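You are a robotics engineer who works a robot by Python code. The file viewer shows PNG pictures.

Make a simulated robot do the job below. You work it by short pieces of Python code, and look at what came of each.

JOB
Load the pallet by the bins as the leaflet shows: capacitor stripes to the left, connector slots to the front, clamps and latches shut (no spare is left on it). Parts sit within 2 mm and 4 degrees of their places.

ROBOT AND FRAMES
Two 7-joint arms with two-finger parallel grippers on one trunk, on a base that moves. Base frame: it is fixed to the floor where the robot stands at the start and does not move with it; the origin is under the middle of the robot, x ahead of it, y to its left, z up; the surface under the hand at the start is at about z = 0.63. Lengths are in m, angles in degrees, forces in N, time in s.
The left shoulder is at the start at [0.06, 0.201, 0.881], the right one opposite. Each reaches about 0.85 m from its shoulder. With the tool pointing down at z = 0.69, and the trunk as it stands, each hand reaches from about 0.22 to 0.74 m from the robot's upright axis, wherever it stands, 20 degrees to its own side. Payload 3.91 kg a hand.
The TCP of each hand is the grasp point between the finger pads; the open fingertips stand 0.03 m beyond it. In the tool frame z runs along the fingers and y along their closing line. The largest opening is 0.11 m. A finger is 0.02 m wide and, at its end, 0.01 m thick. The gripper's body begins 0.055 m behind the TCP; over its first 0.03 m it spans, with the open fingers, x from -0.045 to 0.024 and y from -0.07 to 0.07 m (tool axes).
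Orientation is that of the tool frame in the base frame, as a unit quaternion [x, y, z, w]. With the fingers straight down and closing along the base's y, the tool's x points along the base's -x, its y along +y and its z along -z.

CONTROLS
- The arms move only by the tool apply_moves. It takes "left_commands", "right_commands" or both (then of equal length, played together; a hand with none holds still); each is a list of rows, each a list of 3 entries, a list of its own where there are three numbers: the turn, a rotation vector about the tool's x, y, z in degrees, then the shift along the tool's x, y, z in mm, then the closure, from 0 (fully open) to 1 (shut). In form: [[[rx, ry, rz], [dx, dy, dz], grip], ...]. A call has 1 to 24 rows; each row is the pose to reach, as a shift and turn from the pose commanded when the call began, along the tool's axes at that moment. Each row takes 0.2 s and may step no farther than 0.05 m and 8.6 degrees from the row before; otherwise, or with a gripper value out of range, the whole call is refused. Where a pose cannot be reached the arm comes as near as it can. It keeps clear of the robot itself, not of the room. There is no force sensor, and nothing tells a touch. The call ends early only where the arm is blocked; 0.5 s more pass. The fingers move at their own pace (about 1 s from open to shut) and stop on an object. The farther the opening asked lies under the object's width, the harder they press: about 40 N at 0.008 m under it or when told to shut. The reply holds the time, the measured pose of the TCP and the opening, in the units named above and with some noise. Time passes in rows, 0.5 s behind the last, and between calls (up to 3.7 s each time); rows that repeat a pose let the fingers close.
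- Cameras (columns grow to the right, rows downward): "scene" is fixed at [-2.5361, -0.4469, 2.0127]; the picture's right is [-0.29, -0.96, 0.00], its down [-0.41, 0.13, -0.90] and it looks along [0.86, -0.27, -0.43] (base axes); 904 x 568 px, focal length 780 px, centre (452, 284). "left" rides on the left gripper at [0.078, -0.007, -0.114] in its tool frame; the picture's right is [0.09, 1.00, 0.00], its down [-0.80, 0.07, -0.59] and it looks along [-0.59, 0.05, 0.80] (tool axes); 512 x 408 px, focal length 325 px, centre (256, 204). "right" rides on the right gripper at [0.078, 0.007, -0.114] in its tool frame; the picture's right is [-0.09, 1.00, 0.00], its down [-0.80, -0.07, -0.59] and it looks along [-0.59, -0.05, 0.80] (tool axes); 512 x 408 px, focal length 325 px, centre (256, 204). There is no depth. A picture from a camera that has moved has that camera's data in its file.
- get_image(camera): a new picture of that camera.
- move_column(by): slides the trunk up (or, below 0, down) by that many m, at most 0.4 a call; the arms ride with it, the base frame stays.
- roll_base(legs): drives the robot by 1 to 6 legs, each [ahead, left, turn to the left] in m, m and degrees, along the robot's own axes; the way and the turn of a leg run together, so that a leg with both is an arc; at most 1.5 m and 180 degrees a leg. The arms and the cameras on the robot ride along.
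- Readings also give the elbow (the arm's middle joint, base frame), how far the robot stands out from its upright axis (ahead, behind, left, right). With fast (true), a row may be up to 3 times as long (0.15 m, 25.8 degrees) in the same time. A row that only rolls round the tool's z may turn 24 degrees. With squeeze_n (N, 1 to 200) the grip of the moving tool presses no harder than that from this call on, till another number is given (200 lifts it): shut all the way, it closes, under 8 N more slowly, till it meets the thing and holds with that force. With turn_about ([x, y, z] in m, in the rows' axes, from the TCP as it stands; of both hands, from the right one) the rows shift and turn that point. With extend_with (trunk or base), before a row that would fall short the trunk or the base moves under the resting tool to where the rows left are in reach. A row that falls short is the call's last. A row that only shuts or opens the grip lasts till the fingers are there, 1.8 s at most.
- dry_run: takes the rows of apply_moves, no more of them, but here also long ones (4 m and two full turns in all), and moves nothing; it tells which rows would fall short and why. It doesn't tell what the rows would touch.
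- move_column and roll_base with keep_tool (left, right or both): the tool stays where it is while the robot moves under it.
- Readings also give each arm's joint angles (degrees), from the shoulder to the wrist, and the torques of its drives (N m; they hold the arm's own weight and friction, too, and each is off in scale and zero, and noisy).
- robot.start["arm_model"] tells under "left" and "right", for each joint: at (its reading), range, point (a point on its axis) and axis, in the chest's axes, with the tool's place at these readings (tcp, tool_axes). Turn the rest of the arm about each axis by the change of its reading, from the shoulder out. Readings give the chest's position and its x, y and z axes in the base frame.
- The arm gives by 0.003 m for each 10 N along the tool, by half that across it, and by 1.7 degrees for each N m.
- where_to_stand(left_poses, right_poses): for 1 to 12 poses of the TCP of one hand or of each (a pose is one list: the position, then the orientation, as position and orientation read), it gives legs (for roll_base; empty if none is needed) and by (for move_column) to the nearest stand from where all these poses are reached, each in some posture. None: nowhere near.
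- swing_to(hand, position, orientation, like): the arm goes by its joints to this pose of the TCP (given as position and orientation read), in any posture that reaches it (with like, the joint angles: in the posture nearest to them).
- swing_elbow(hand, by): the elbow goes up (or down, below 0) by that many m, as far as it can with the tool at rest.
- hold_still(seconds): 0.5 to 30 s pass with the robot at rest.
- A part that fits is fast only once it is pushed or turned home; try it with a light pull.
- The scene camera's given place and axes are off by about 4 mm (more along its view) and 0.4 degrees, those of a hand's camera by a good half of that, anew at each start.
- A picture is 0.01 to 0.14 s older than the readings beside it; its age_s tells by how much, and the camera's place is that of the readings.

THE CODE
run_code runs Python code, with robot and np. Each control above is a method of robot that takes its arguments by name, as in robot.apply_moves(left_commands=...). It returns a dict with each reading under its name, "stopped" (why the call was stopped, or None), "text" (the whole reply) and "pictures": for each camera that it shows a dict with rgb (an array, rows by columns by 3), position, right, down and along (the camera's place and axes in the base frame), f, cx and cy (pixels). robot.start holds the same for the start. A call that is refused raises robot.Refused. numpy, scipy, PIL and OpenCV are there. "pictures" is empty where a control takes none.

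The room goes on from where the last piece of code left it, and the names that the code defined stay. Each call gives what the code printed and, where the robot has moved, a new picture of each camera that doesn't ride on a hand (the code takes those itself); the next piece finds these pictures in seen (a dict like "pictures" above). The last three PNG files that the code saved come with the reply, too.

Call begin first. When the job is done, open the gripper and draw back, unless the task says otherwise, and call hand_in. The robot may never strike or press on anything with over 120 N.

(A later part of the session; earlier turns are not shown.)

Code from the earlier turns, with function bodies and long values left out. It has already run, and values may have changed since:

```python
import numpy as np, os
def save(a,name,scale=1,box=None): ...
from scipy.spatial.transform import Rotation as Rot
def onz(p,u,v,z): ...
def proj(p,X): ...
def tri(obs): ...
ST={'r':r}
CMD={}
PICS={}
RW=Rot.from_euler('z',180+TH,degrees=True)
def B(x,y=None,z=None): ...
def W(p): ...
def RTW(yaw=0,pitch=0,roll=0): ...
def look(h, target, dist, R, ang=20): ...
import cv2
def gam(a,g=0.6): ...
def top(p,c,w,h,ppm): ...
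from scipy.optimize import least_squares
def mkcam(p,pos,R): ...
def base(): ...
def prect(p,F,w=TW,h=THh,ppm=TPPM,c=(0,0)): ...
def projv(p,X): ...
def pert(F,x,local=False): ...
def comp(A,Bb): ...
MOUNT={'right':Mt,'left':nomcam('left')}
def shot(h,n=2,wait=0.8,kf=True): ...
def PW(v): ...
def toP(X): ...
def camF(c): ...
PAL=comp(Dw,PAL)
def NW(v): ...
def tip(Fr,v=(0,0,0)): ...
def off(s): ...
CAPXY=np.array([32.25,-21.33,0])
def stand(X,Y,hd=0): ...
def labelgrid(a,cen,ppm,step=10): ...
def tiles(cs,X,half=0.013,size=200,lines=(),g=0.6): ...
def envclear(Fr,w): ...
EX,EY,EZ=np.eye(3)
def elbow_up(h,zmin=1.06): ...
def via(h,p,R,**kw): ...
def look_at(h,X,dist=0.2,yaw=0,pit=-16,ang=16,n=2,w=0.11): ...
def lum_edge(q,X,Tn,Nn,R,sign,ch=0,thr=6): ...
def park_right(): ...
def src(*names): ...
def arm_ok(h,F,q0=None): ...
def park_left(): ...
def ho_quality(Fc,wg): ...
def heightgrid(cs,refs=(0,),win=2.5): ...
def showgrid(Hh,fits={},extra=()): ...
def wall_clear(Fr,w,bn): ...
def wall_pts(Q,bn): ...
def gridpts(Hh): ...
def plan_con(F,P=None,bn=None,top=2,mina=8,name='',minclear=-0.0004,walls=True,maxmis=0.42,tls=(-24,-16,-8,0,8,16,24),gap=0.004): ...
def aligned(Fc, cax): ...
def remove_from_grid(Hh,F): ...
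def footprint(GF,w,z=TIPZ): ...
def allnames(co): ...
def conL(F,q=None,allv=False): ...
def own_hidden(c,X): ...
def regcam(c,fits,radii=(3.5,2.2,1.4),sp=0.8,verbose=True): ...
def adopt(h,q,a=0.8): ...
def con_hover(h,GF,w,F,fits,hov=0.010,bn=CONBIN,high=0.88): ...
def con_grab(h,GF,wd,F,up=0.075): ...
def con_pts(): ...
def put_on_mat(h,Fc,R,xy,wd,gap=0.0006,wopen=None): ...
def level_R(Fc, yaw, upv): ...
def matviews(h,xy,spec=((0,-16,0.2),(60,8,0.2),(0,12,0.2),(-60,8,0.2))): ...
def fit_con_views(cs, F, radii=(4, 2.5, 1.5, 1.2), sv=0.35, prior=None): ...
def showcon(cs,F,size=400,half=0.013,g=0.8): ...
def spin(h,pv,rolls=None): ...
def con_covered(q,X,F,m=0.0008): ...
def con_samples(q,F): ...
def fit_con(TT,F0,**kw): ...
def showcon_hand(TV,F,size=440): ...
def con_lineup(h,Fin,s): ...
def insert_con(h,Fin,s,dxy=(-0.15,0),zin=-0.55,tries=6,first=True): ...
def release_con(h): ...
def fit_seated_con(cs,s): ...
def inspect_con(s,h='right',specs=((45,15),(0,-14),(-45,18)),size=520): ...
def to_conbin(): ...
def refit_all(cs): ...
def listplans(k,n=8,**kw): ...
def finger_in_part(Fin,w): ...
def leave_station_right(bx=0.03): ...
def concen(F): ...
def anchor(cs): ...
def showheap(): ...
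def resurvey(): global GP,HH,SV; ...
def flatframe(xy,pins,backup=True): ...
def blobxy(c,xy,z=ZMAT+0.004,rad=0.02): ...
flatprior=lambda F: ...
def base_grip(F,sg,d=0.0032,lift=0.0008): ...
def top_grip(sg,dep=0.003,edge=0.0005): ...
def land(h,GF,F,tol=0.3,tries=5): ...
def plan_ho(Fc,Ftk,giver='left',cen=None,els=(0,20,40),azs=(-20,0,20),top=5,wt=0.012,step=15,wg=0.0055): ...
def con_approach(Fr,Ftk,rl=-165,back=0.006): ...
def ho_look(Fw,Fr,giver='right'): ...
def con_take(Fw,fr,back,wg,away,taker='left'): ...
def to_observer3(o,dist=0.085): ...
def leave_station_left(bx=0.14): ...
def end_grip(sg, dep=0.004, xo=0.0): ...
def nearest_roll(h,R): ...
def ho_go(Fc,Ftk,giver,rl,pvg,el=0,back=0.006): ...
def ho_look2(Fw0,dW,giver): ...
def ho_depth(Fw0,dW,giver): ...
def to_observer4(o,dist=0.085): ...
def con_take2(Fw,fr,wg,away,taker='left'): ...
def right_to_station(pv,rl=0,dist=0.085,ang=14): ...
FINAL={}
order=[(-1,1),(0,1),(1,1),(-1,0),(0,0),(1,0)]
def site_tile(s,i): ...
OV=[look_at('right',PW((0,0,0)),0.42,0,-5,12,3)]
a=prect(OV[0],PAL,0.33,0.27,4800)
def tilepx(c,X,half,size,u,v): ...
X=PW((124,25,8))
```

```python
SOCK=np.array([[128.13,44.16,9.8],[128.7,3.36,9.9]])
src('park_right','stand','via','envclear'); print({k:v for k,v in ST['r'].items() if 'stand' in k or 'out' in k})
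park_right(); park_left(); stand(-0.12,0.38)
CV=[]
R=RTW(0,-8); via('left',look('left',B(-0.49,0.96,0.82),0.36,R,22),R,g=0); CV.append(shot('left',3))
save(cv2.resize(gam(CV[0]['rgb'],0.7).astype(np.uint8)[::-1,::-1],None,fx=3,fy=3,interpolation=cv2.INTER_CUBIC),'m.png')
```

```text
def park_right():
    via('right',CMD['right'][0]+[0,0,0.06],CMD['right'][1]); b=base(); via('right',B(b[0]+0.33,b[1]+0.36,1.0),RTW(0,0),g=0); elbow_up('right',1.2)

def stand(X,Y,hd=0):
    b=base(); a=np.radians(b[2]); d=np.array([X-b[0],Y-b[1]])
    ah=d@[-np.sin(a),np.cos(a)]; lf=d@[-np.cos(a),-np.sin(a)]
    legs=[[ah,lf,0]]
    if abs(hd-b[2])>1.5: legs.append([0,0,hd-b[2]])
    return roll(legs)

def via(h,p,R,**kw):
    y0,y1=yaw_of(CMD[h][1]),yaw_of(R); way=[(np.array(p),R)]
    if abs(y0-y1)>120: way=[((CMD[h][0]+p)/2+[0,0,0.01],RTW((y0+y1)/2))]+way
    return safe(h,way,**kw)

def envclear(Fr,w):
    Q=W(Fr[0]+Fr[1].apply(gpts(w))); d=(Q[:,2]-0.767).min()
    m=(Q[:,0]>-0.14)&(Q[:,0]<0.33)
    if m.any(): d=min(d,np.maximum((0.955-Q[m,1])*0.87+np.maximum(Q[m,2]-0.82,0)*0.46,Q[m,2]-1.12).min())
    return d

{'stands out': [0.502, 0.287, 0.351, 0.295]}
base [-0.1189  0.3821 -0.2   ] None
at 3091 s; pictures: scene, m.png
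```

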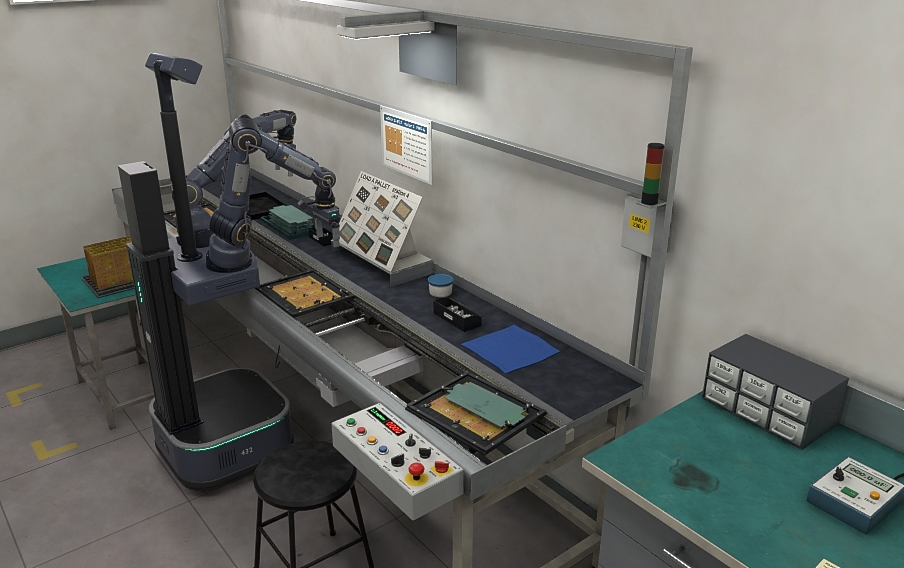

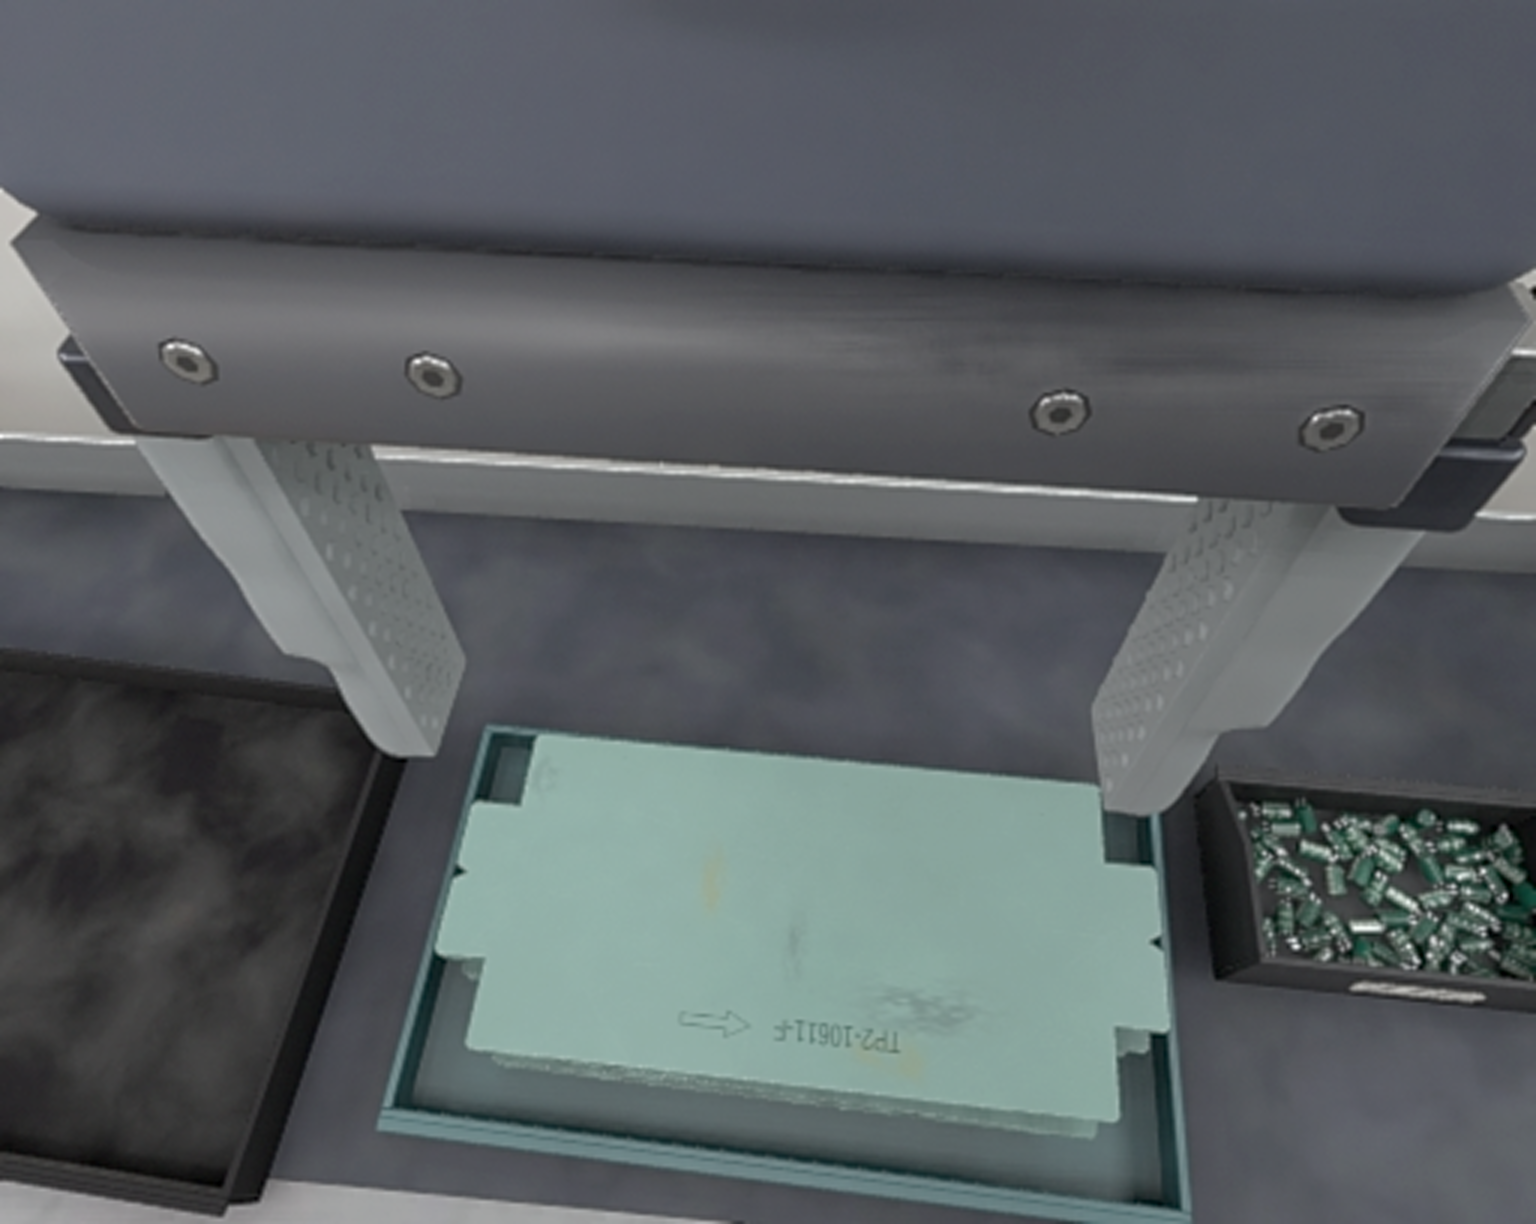

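```python
def viewpose(h,target,dist,yaw,pit,ang):
    R=RTW(yaw,pit); return look(h,B(*target),dist,R,ang),R
specs=[((-0.49,0.93,0.815),0.30,0,35,20),((-0.49,0.93,0.815),0.28,0,60,20),((-0.39,0.94,0.815),0.22,0,60,20),((-0.37,0.96,0.815),0.24,45,50,20)]
for sp in specs:
    F_=viewpose('left',*sp); print(W(F_[0]).round(3),W(tip(F_)).round(3),round(envclear(F_,0.11)*1e3),arm_ok('left',F_)[:2],W(comp(F_,MOUNT['left'])[0]).round(3))
```

```text
[-0.497  0.814  0.938] [-0.497  0.831  0.914] 141 (np.True_, np.float64(29.171414163625528)) [-0.489  0.678  0.986]
[-0.497  0.792  0.874] [-0.497  0.818  0.859] 71 (np.True_, np.float64(19.04515501599309)) [-0.489  0.649  0.86 ]
[-0.397  0.861  0.864] [-0.397  0.887  0.849] 61 (np.True_, np.float64(21.356817851163942)) [-0.389  0.718  0.85 ]
[-0.313  0.893  0.884] [-0.329  0.909  0.865] 90 (np.True_, np.float64(31.311570976213932)) [-0.206  0.797  0.895]
at 3091 s; pictures: none, as the robot has not moved
```

```python
stand(-0.14,0.32)
for sp in specs:
    F_=viewpose('left',*sp); via('left',*F_,g=0,step=0.025,astep=6); elbow_up('left',1.05); CV.append(shot('left',3))
def up(c,s=1.8,g=0.6): return cv2.resize(gam(c['rgb'],g).astype(np.uint8)[::-1,::-1],None,fx=s,fy=s,interpolation=cv2.INTER_CUBIC)
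save(np.vstack([np.hstack([up(c)[240:] for c in CV[1:3]]),np.hstack([up(c)[240:] for c in CV[3:5]])]),'m.png')
```

```text
base [-0.1465  0.3206 -0.2   ] None
STOP None [] [-82.7 -31.4 -20.6] [-35.4, 76.4, -64.0, 120.6, 163.6, 61.0, -132.1]
Traceback (most recent call last):
  File "code271", line 3, in <module>
    F_=viewpose('left',*sp); via('left',*F_,g=0,step=0.025,astep=6); elbow_up('left',1.05); CV.append(shot('left',3))
                             ~~~^^^^^^^^^^^^^^^^^^^^^^^^^^^^^^^^^^^
  File "code99", line 10, in via
    return safe(h,way,**kw)
  File "code81", line 31, in safe
    return path(h,way,g=g,**kw)
  File "code73", line 18, in path
    print('STOP',res['stopped'],odd,np.round(W(pm-p0)*1e3,1),res[h+'_joint angles']); settle(); sync(h); raise Short()
                                                                                                         ^^^^^^^^^^^^^
Short
at 3102 s; pictures: scene
```

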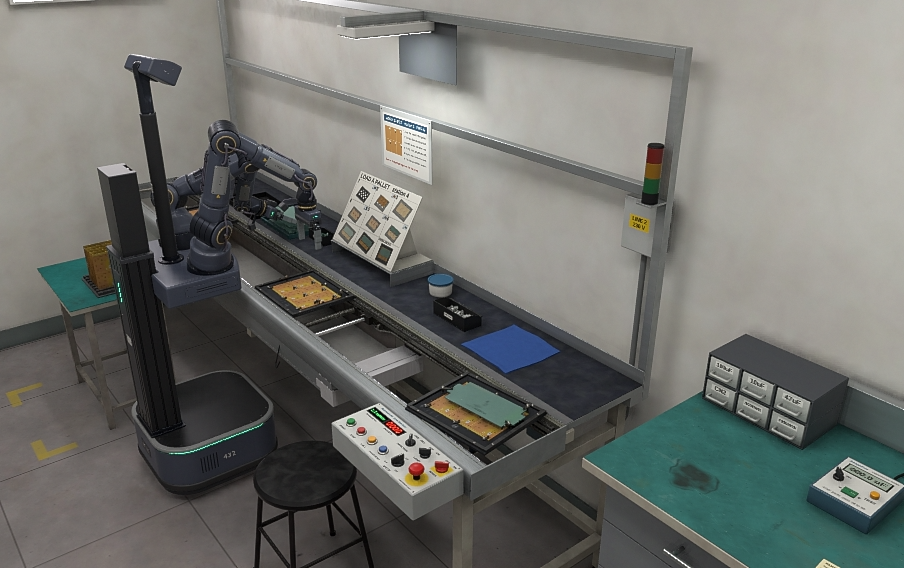

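```python
print(len(CV),W(CMD['left'][0]).round(3),ST['r']['left_elbow'] if 'left_elbow' in ST['r'] else '')
def up(c,s=1.8,g=0.6): return cv2.resize(gam(c['rgb'],g).astype(np.uint8)[::-1,::-1],None,fx=s,fy=s,interpolation=cv2.INTER_CUBIC)
CV.append(shot('left',3))
save(np.vstack([np.hstack([up(c)[240:] for c in CV[1:3]]),np.hstack([up(c)[240:] for c in CV[3:5]])]),'m.png')
save(np.vstack([up(CV[2],3.6)[800:1250],up(CV[3],3.6)[750:1300]]),'m2.png')
```

```text
4 [-0.395  0.861  0.863] [0.4143, -0.5329, 1.2025]
at 3103 s; pictures: scene, m.png, m2.png
```

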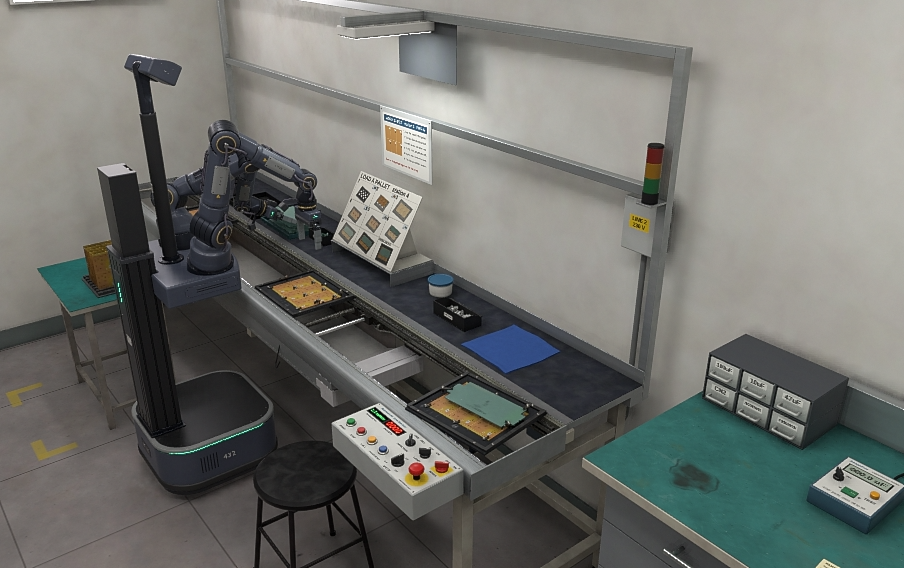

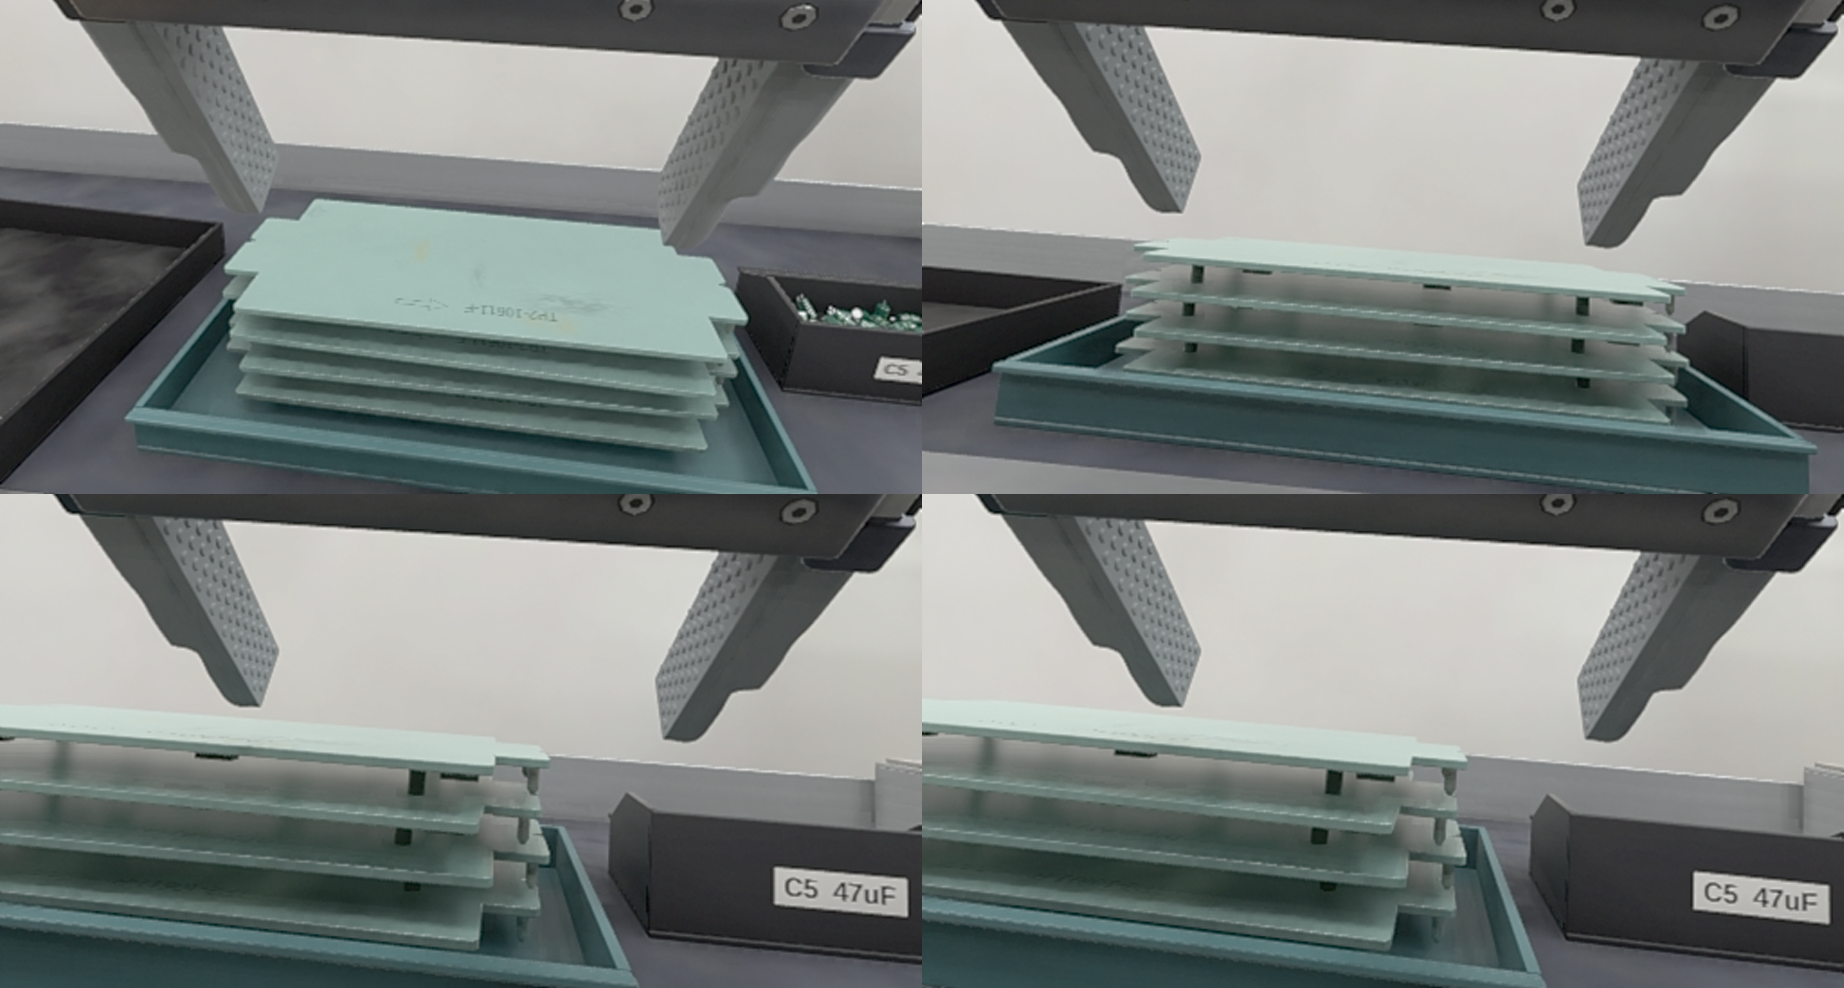

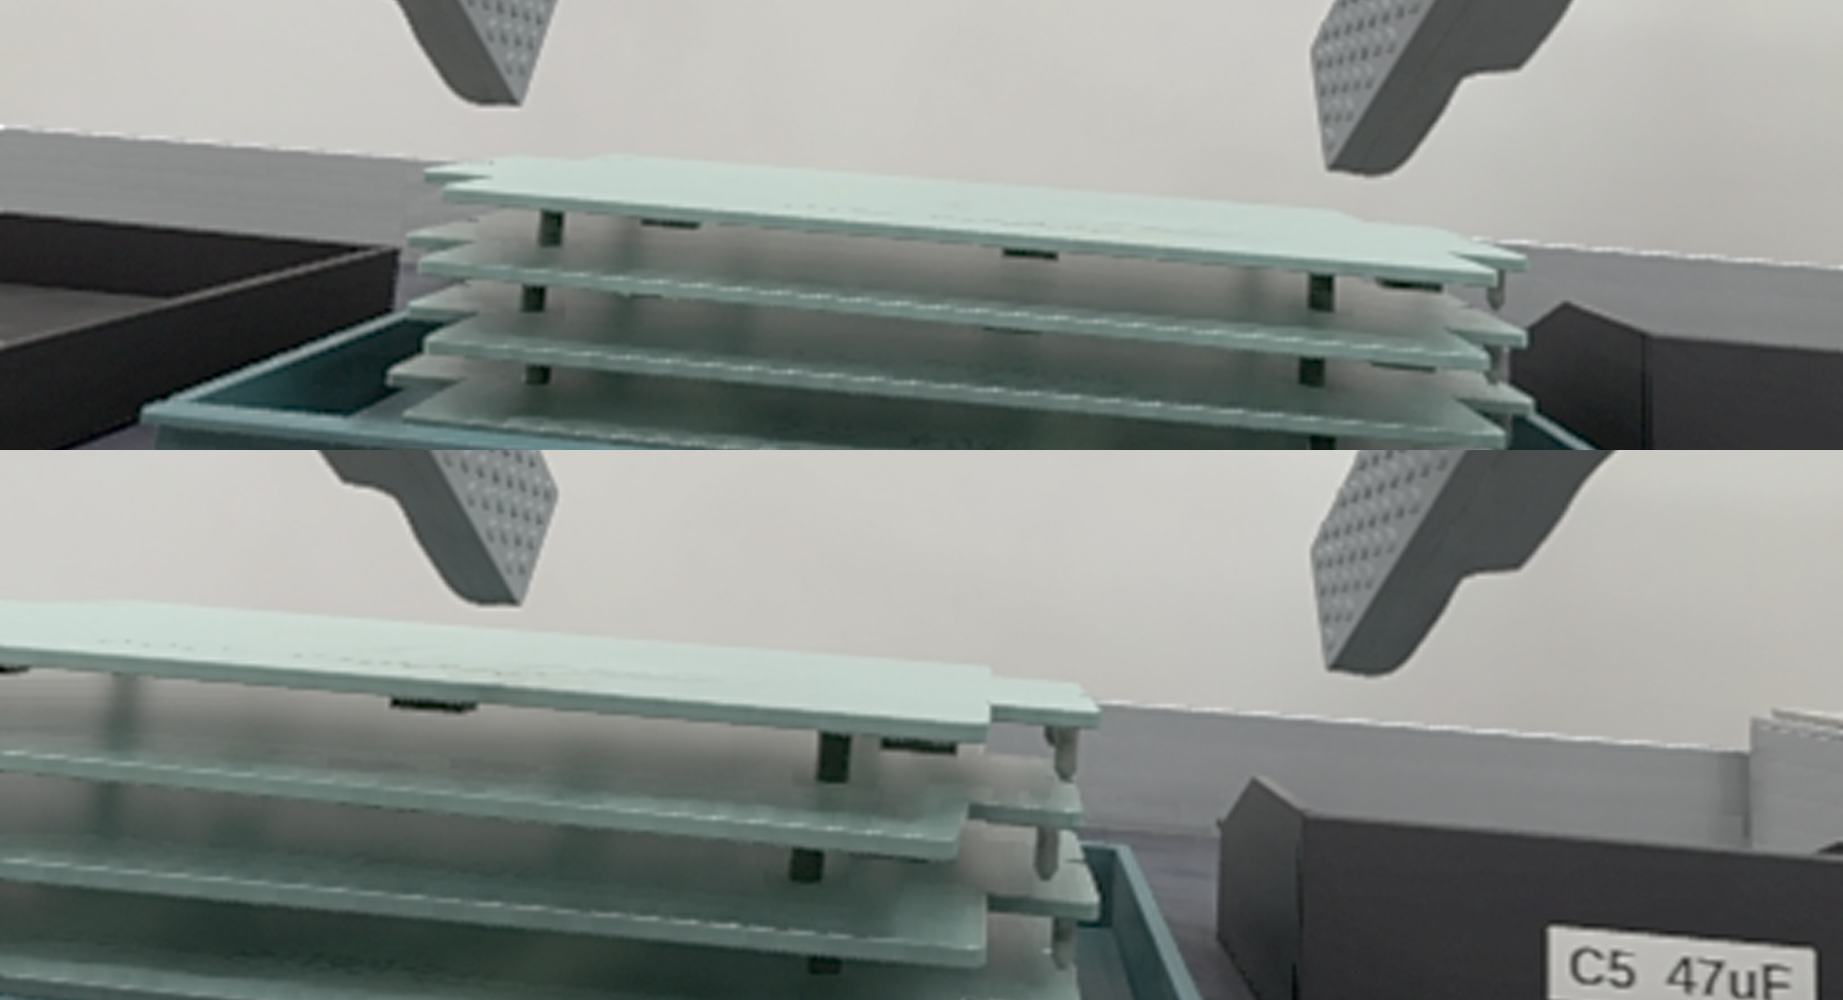

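```python
for sp in (specs[1],specs[0]):
    via('left',*viewpose('left',*sp),g=0,step=0.025,astep=6); print(ST['r']['left_joint angles'])
R=RTW(0,-8); via('left',look('left',B(-0.49,0.95,0.82),0.34,R,20),R,g=0); print(ST['r']['left_joint angles']); elbow_up('left',1.15); print(ST['r']['left_joint angles'])
```

```text
[-18.4, 73.1, -72.9, 126.7, 148.9, 82.3, -135.7]
[-34.4, 62.5, -89.7, 114.1, 101.3, 57.0, -98.1]
[-6.2, 69.8, -90.8, 28.4, 58.1, 105.8, -28.7]
[-6.2, 69.8, -90.8, 28.4, 58.1, 105.8, -28.7]
at 3107 s; pictures: scene
```

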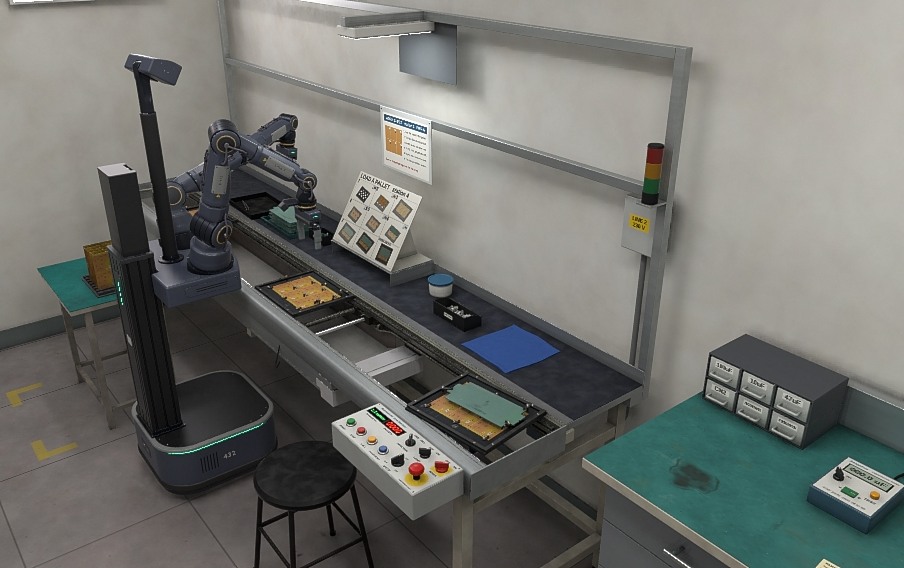

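```python
via('left',B(-0.46,0.75,1.02),RTW(0,0)); elbow_up('left',1.25); print(ST['r']['left_joint angles'])
stand(-0.15,0.43)
CT=[]
for (x,y),dist,yaw,pit,ang in (((-0.49,0.95),0.33,0,-10,17),((-0.58,0.96),0.24,0,-8,17),((-0.40,0.96),0.24,0,-8,17),((-0.41,0.96),0.25,60,8,17),((-0.57,0.96),0.25,-60,8,17),((-0.49,0.96),0.22,-90,-12,17)):
    R=RTW(yaw,pit); via('left',look('left',B(x,y,0.828),dist,R,ang),R,g=0,step=0.025,astep=6); elbow_up('left',1.15); CT.append(shot('left',3))
print(ST['r']['left_joint angles'])
save(np.vstack([np.hstack([up(c,1.2)[160:] for c in CT[:3]]),np.hstack([up(c,1.2)[160:] for c in CT[3:]])]),'m.png')
```

```text
[-44.4, 65.5, -105.7, 99.5, 53.3, 82.2, -61.3]
base [-0.1457  0.4273 -0.2   ] None
[-34.5, 72.4, -83.1, 82.8, 47.4, 63.5, -129.6]
at 3132 s; pictures: scene, m.png
```

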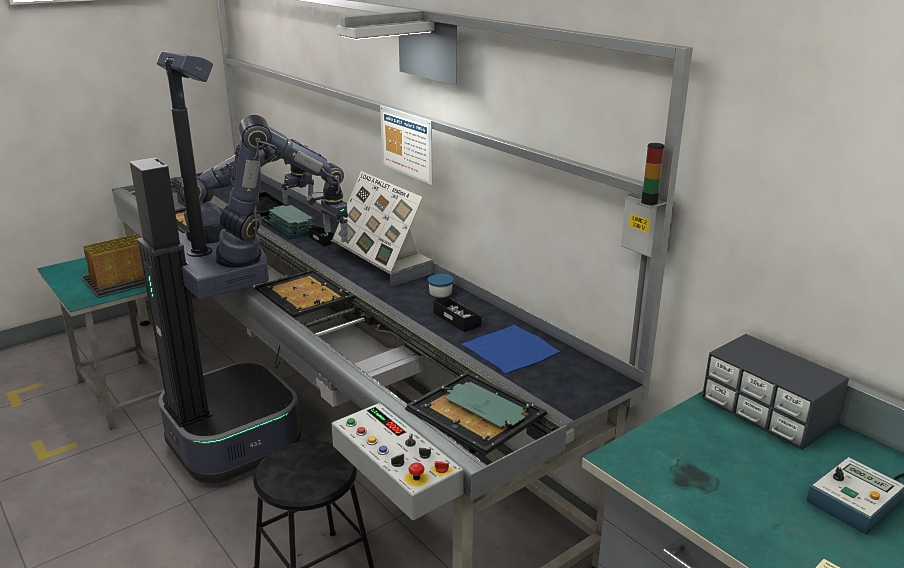

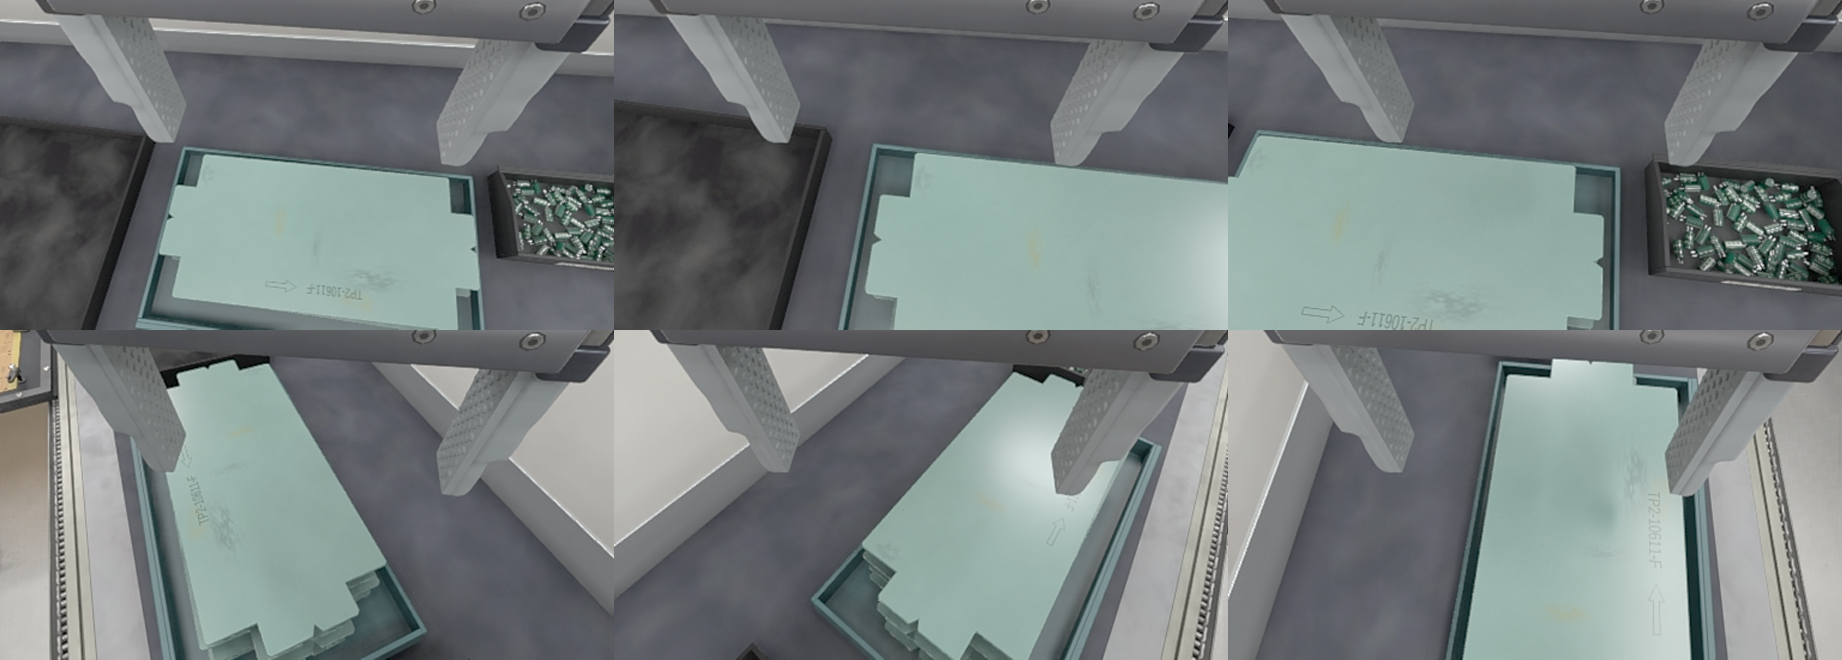

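```python
cen=np.array([-0.49,0.955,0.828])
o=[labelgrid(gam(top(c,cen,0.29,0.16,3100),1.0),cen,3100,20) for c in (CT[0],CT[3],CT[4],CT[5])]
save(np.vstack([np.hstack(o[:2]),np.hstack(o[2:])]),'m.png'); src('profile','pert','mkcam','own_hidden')
```

```text
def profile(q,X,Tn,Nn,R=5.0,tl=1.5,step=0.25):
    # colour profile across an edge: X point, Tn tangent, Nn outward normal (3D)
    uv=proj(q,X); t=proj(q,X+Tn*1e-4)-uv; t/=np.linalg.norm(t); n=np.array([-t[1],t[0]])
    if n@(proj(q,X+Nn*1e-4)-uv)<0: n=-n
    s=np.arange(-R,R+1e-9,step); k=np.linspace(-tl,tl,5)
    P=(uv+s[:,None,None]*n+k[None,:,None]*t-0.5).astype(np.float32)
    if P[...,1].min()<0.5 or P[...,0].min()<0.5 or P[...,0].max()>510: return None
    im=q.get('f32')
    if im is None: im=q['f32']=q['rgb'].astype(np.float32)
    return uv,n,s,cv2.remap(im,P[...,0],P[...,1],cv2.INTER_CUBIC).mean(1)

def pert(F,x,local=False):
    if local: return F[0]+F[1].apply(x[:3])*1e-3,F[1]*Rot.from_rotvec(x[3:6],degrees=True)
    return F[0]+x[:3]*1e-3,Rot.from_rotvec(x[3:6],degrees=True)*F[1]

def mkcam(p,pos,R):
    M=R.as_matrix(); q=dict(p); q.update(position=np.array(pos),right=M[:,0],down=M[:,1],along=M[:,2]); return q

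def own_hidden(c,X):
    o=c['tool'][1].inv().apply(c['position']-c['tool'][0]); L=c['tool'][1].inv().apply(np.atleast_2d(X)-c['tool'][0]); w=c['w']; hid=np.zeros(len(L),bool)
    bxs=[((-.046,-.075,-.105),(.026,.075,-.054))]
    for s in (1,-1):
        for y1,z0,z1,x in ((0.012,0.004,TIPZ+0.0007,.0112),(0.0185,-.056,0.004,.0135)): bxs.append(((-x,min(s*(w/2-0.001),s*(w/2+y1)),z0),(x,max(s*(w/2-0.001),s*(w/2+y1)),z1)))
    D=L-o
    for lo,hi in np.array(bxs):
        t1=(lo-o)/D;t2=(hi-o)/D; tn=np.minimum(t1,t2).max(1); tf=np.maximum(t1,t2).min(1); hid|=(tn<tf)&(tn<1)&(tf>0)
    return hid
at 3132 s; pictures: m.png
```

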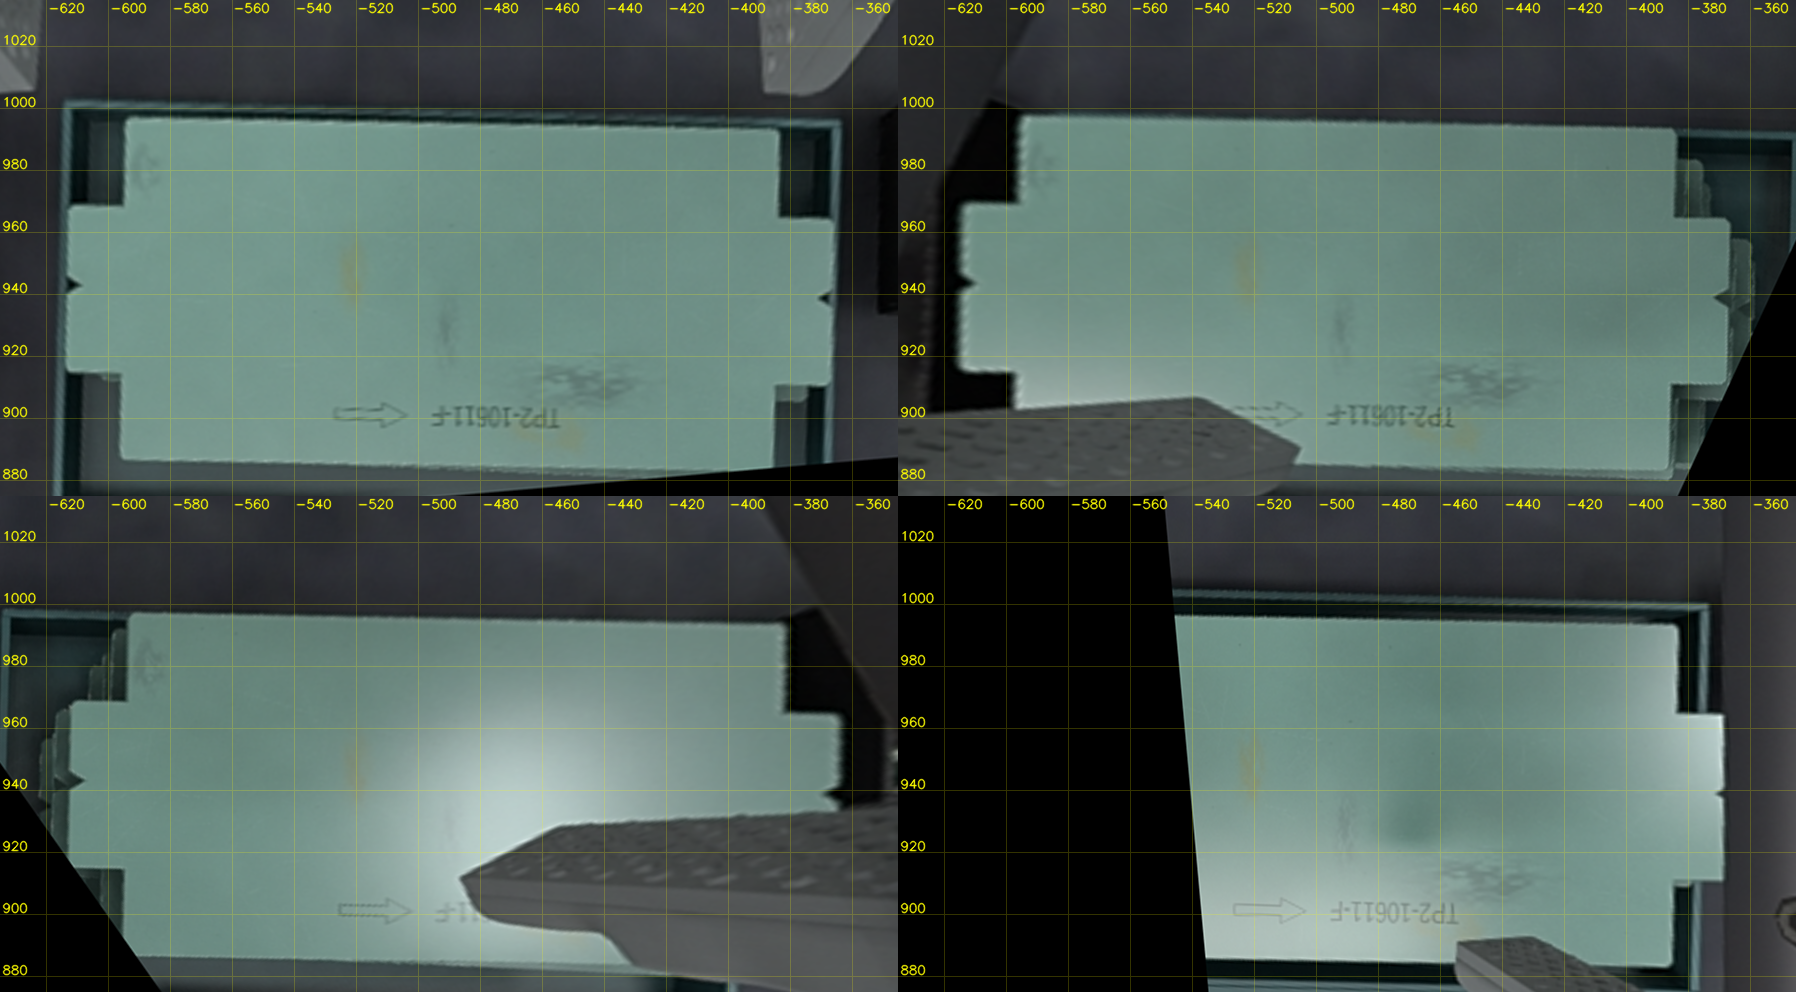

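```python
CDIM=np.array([104.6,54.5,122.5,-27.0,27.0,3.0])   # half length, half width, half length over tabs, tab y0,y1, thickness
def covpoly(D):
    a,b,c,y0,y1=D[:5]; return np.array([(-a,-b),(a,-b),(a,y0),(c,y0),(c,y1),(a,y1),(a,b),(-a,b),(-a,y1),(-c,y1),(-c,y0),(-a,y0)])*1e-3
def cov_samples(D,step=0.004):
    P=covpoly(D); P0=covpoly(CDIM); o=[]
    for i in range(12):
        p,q=P[i],P[(i+1)%12]; L0=np.linalg.norm(P0[(i+1)%12]-P0[i]); t=(q-p)/np.linalg.norm(q-p); n=np.array([t[1],-t[0]])
        k=max(3,int(L0/step)); 
        for s in np.linspace(0.0035/L0,1-0.0035/L0,k):
            if i in(3,9) and abs(s-0.5)<0.09: continue
            o.append((np.r_[p+(q-p)*s,0],np.r_[t,0],np.r_[n,0],i))
    return o
def fit_cover(cs,F,D=None,radii=(5,3,1.8),freeD=True,sv=0.4,bottom=True,verbose=True,prior=None,chan=1,thr=5,skip=()):
    D=(CDIM if D is None else D).copy(); n=len(cs); sh=np.zeros((n,3)); c0=cs; b=0.0
    def mv_(c,s):
        q=mkcam(c,c['position']+s*1e-3,camF(c)[1]); q['tool']=(c['tool'][0]+s*1e-3,c['tool'][1]); return q
    for R_ in radii:
        obs=[]; S_=cov_samples(D)
        for i,q in enumerate(cs):
            XS=F[0]+F[1].apply([s[0] for s in S_]); hid=own_hidden(q,XS)
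            for j,(p,t,nn,e) in enumerate(S_):
                if hid[j] or e in skip: continue
                v=F[1].inv().apply(q['position']-XS[j]); v/=np.linalg.norm(v); bt=v@nn>0
                if bt and not bottom: continue
                X=XS[j]-F[1].apply(EZ)*D[5]*1e-3*bt; uv=proj(q,X)
                if not(6<uv[0]<506 and 6<uv[1]<400) or (X-q['position'])@q['along']<0.02: continue
                r=lum_edge(q,X,F[1].apply(t),F[1].apply(nn),R_,-1,chan,thr)
                if r: obs.append((i,j,bt,*r))
        I=np.array([o[0] for o in obs]);J=np.array([o[1] for o in obs]);BT=np.array([o[2] for o in obs]);UV=np.array([o[3] for o in obs]);N=np.array([o[4] for o in obs])
        def f_(x):
            G=pert(F,x[:6],True); D_=D+x[6:12]*freeD; L=np.array([s[0] for s in cov_samples(D_)])[J]; L[:,2]-=BT*D_[5]*1e-3; P=G[0]+G[1].apply(L); r=np.zeros(len(I))
            for i,q in enumerate(c0): m=I==i; r[m]=((UV[m]-projv(mv_(q,x[13+3*i:16+3*i]),P[m]))*N[m]).sum(1) if m.any() else 0
            return np.r_[(r-x[12])/0.25,x[:3]/10,x[3:6]/10,x[6:12]/2,(x[12]-0.1)/0.1,x[13:]/sv,prior(G) if prior else []]
        loss=lambda z:(lambda m,t:np.array([np.where(m,np.log(t),z),np.where(m,1/t,1),np.where(m,-1/t**2,0)]))(np.arange(len(z))<len(I),1+z)
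        sol=least_squares(f_,np.r_[np.zeros(12),b,sh.ravel()],loss=loss); F=pert(F,sol.x[:6],True); D=D+sol.x[6:12]*freeD; b=sol.x[12]; sh=sol.x[13:].reshape(n,3); cs=[mv_(c,s) for c,s in zip(c0,sh)]
    if verbose: print('n',np.bincount(I),'res',np.median(np.abs(sol.fun[:len(I)])*0.25).round(2),'bias',round(b,2),'centre',(W(F[0])*1e3).round(1),'rot',(RW.inv()*F[1]).as_rotvec(degrees=True).round(2),'dims',D.round(2),'shifts',sh.round(1).tolist())
    return F,D,cs
FC0=(B(-0.4895,0.9405,0.830),RW*Rot.from_euler('z',-1.0,degrees=True))
FCV,D1,CT2=fit_cover(CT,FC0)
FCV,D1,CT2=fit_cover(CT,FCV,D1,radii=(2,1.5),bottom=False)
```

```text
n [150  68  82 116 108  74] res 0.08 bias 0.21 centre [-489.7  940.2  829. ] rot [-0.03  0.06 -1.04] dims [104.96  54.92 122.99 -26.95  26.4    0.16] shifts [[-0.0, -0.2, -0.2], [-0.1, 0.5, 0.2], [0.5, -0.4, 0.2], [-0.3, 0.0, -0.1], [0.0, -0.2, -0.3], [-0.1, 0.2, 0.2]]
n [142  68  82  87  86  74] res 0.08 bias 0.16 centre [-489.7  940.2  829.1] rot [ 0.08  0.06 -1.04] dims [104.97  54.94 123.02 -26.83  26.45   0.16] shifts [[-0.0, -0.2, -0.2], [-0.1, 0.5, -0.0], [0.4, -0.4, 0.3], [-0.3, 0.0, -0.0], [0.1, -0.1, -0.2], [-0.1, 0.2, 0.2]]
at 3132 s; pictures: none, as the robot has not moved
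```

```python
CDIM=np.array([105.0,55.0,123.0,-26.75,26.75,3.0])
sc=seen['scene']
for uv in ((475,415),(408,408),(545,413),(478,452),(468,376),(305,292)): print(uv,W(onz(sc,*uv,0.765)).round(3))
for uv in ((305,470),(255,470),(355,470)): print('stool',uv,[W(onz(sc,*uv,z)).round(2) for z in (0.45,0.55)])
print(list(PICS.keys()))
def iscam(v): return isinstance(v,dict) and 'rgb' in v
for k,v in list(globals().items()):
    try:
        L=[v] if iscam(v) else ([x for x in v if iscam(x)] if isinstance(v,(list,tuple)) else [x for x in v.values() if iscam(x)] if isinstance(v,dict) else [])
        if L: print(k,len(L),[tuple(W(np.array(c['position'])).round(2).tolist()) for c in L[:3]])
    except Exception as ex: pass
```

```text
(475, 415) [1.158 0.66  0.765]
(408, 408) [1.015 0.535 0.765]
(545, 413) [1.272 0.818 0.765]
(478, 452) [1.289 0.56  0.765]
(468, 376) [0.99  0.774 0.765]
(305, 292) [0.172 0.674 0.765]
stool (305, 470) [array([0.71, 0.35, 0.45]), array([0.83, 0.29, 0.55])]
stool (255, 470) [array([0.61, 0.23, 0.45]), array([0.74, 0.18, 0.55])]
stool (355, 470) [array([0.81, 0.47, 0.45]), array([0.92, 0.41, 0.55])]
['a1', 'a2', 'R0', 'b1', 'b2', 'a3', 'cell01', 'cell02', 'cell10', 'cell11', 'cell12', 'cell20', 'cell21', 'cell22', 'a4', 'a5', 'a6', 'a7', 'b3', 'b4', 'b5', 'c0', 'k1', 'k2', 'k3', 'k4', 'k5', 'k6', 'k7', 'm1', 'm2', 'cFL', 'cFM', 'cFR', 'cB', 'side1', 'cb1', 'ho_right', 'ho_left', 'pre', 'gripped', 'lifted', 'down', 'up', 'a', 'b', 'c', 'd', 'g', 't', 't0', 't1', 't2']
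seen 1 [(2.52, -0.51, 2.01)]
S0 1 [(2.52, -0.51, 2.01)]
R0 1 [(0.03, 0.56, 0.97)]
L0 1 [(-0.4, 0.0, 1.0)]
PICS 53 [(0.15, 0.48, 1.11), (0.0, 0.57, 1.09), (0.03, 0.56, 0.97)]
sc 1 [(2.52, -0.51, 2.01)]
C 9 [(0.13, 0.65, 1.18), (0.29, 0.6, 1.13), (0.21, 0.6, 1.11)]
VR 11 [(0.13, 0.66, 1.11), (0.06, 0.62, 0.99), (0.2, 0.62, 0.99)]
q 1 [(0.09, 0.58, 0.94)]
cams 11 [(0.13, 0.66, 1.11), (0.06, 0.62, 0.99), (0.2, 0.62, 0.99)]
c 1 [(0.23, 0.65, 0.92)]
G1 1 [(0.23, 0.64, 1.07)]
G2 1 [(0.23, 0.64, 1.07)]
G3 1 [(0.23, 0.64, 1.07)]
G4 1 [(0.23, 0.64, 1.07)]
CR 11 [(0.13, 0.66, 1.11), (0.06, 0.62, 0.99), (0.2, 0.62, 0.99)]
VP 9 [(0.13, 0.65, 1.18), (0.29, 0.6, 1.13), (0.21, 0.6, 1.1)]
cs 3 [(0.23, 0.58, 0.93), (0.16, 0.64, 0.95), (0.08, 0.58, 0.92)]
c0 1 [(-0.4, 0.96, 0.95)]
CVR 11 [(0.22, 0.67, 1.0), (0.23, 0.75, 0.98), (0.24, 0.57, 0.96)]
CVL 11 [(0.14, 0.61, 1.08), (0.05, 0.67, 0.99), (0.04, 0.75, 0.98)]
ALL 22 [(0.22, 0.67, 1.0), (0.23, 0.75, 0.98), (0.24, 0.57, 0.96)]
LOC 22 [(0.22, 0.67, 1.0), (0.23, 0.75, 0.98), (0.24, 0.57, 0.96)]
FV 4 [(0.14, 0.59, 0.95), (0.14, 0.59, 0.95), (0.13, 0.59, 0.95)]
c1 1 [(0.08, 0.56, 0.91)]
c2 1 [(0.32, 0.64, 0.93)]
c3 1 [(0.09, 0.53, 0.91)]
c4 1 [(0.13, 0.58, 0.97)]
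HV 6 [(0.09, 0.7, 0.94), (0.07, 0.63, 0.94), (0.17, 0.62, 0.94)]
CB 5 [(-0.29, 0.93, 1.02), (-0.27, 0.95, 1.02), (-0.21, 0.91, 1.0)]
CB2 4 [(-0.26, 0.96, 0.99), (-0.22, 0.92, 0.98), (-0.3, 0.92, 0.98)]
CB3 4 [(-0.26, 0.96, 0.99), (-0.22, 0.92, 0.98), (-0.3, 0.92, 0.98)]
CB4 7 [(-0.26, 0.96, 0.99), (-0.22, 0.92, 0.98), (-0.3, 0.92, 0.98)]
VS 6 [(-0.26, 0.96, 0.99), (-0.26, 0.89, 0.98), (-0.22, 0.92, 0.98)]
TT 4 [(0.08, -0.03, 0.03), (0.03, 0.08, 0.03), (-0.08, 0.03, 0.03)]
TV 7 [(0.02, 0.08, 0.03), (-0.04, 0.08, 0.03), (-0.09, 0.03, 0.03)]
TT2 2 [(-0.08, -0.02, 0.03), (-0.04, 0.07, 0.03)]
TV2 6 [(0.03, 0.07, 0.03), (-0.07, 0.03, 0.03), (-0.03, -0.07, 0.03)]
LV 1 [(-0.07, 0.72, 0.88)]
cs2 4 [(0.55, 0.87, 0.97), (0.61, 0.84, 0.94), (0.49, 0.8, 0.95)]
CB5 4 [(-0.26, 0.96, 0.99), (-0.22, 0.92, 0.98), (-0.3, 0.92, 0.98)]
TTb 7 [(0.02, 0.08, 0.03), (-0.04, 0.08, 0.03), (-0.09, 0.03, 0.03)]
SV 6 [(0.66, 0.96, 1.0), (0.7, 0.92, 0.99), (0.72, 0.95, 0.99)]
TTl 7 [(-0.03, -0.08, 0.03), (-0.08, -0.03, 0.03), (-0.08, 0.03, 0.03)]
q1 1 [(0.6, 0.89, 1.1)]
q2 1 [(0.03, 0.07, 0.03)]
q3 1 [(0.62, 0.87, 1.03)]
cg 1 [(0.3, 0.91, 1.03)]
ct 1 [(0.0, 0.9, 1.02)]
OV 7 [(0.13, 0.62, 1.18), (0.25, 0.64, 0.98), (0.34, 0.66, 0.96)]
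CV 5 [(-0.49, 0.87, 1.17), (-0.49, 0.68, 0.99), (-0.49, 0.65, 0.86)]
CT 6 [(-0.49, 0.9, 1.16), (-0.58, 0.92, 1.07), (-0.4, 0.92, 1.07)]
CT2 6 [(-0.49, 0.9, 1.16), (-0.58, 0.92, 1.07), (-0.4, 0.92, 1.07)]
at 3132 s; pictures: none, as the robot has not moved
```

```python
park_left(); stand(0.20,0.44)
b=base()
ES=[((1.14,0.67),0.40,-90,8,20),((1.06,0.68),0.27,-90,0,18),((1.22,0.69),0.30,-90,20,20),((1.14,0.70),0.33,-40,10,20)]
for (x,y),dist,yaw,pit,ang in ES:
    R=RTW(yaw,pit); p=look('right',B(x,y,0.77),dist,R,ang); ok=arm_ok('right',(p,R)); print(W(p).round(3),ok[:2],ok[3].round())
```

```text
base [ 0.1974  0.4393 -0.2   ] None
[1.045 0.663 1.021] (np.False_, np.float64(0.0)) [ 75.  59. -41.   2.  35. 100.  17.]
[1.055 0.673 0.913] (np.False_, np.float64(0.0)) [ 81.  75. -37.   2.  36. 108.  26.]
[1.139 0.683 0.919] (np.False_, np.float64(0.0)) [ 82.  76. -43.   2.  33.  91.  28.]
[1.101 0.643 0.957] (np.False_, np.float64(0.0)) [ 89.  75. -35.   2.  44. 108. -22.]
at 3139 s; pictures: scene
```

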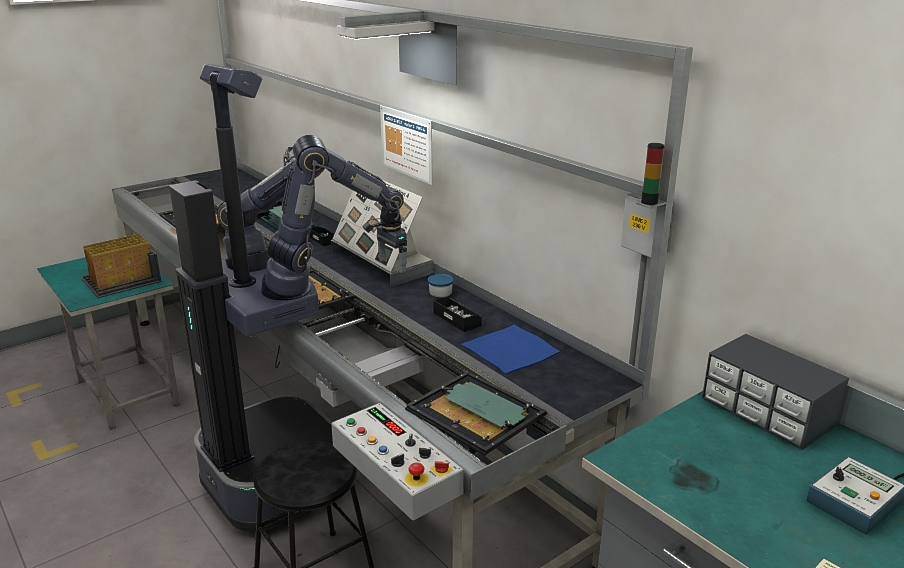

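```python
good=[]
for x,y in ((1.14,0.68),):
  for yaw in (-90,-70):
    for pit in (15,25,35,45):
      for ang in (8,16,26):
        for dist in (0.28,0.34,0.42):
            R=RTW(yaw,pit); p=look('right',B(x,y,0.77),dist,R,ang); ok=arm_ok('right',(p,R),[60,55,-20,60,0,50,30])
            if ok[0] and ok[3][3]>25: good.append((pit+ang,dist,yaw,pit,ang,W(p).round(3),round(ok[1]),ok[3].round()))
good.sort(key=lambda g:g[0]+g[1]*100)
for g in good[:12]: print(g)
```

```text
(33, 0.34, -90, 25, 8, array([1.074, 0.673, 0.985]), 33, array([ 63.,  46., -25.,  35.,   7.,  58.,  15.]))
(33, 0.34, -70, 25, 8, array([1.08 , 0.651, 0.985]), 33, array([ 71.,  44., -17.,  35.,  15.,  57., -13.]))
(41, 0.28, -90, 15, 26, array([1.061, 0.673, 0.891]), 25, array([ 68.,  56., -20.,  27.,   8.,  64.,  14.]))
(41, 0.28, -90, 25, 16, array([1.075, 0.673, 0.911]), 36, array([ 64.,  51., -24.,  38.,   7.,  49.,  15.]))
(41, 0.28, -70, 15, 26, array([1.068, 0.646, 0.891]), 25, array([ 74.,  55., -14.,  27.,  11.,  63., -11.]))
(41, 0.28, -70, 25, 16, array([1.081, 0.651, 0.911]), 37, array([ 72.,  49., -15.,  39.,  15.,  48., -15.]))
(43, 0.28, -90, 35, 8, array([1.078, 0.673, 0.926]), 49, array([ 60.,  46., -26.,  51.,   4.,  33.,  18.]))
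(43, 0.28, -70, 35, 8, array([1.084, 0.652, 0.926]), 50, array([ 72.,  43., -13.,  52.,  18.,  32., -20.]))
(31, 0.42, -90, 15, 16, array([1.029, 0.673, 1.04 ]), 30, array([ 62.,  41., -24.,  32.,   8.,  75.,  14.]))
(31, 0.42, -70, 15, 16, array([1.038, 0.635, 1.04 ]), 31, array([ 70.,  39., -20.,  33.,  13.,  75., -12.]))
(41, 0.34, -90, 15, 26, array([1.022, 0.673, 0.937]), 44, array([ 61.,  44., -24.,  46.,   9.,  59.,  14.]))
(33, 0.42, -90, 25, 8, array([1.03 , 0.673, 1.052]), 45, array([ 56.,  33., -28.,  47.,   4.,  58.,  15.]))
at 3139 s; pictures: none, as the robot has not moved
```

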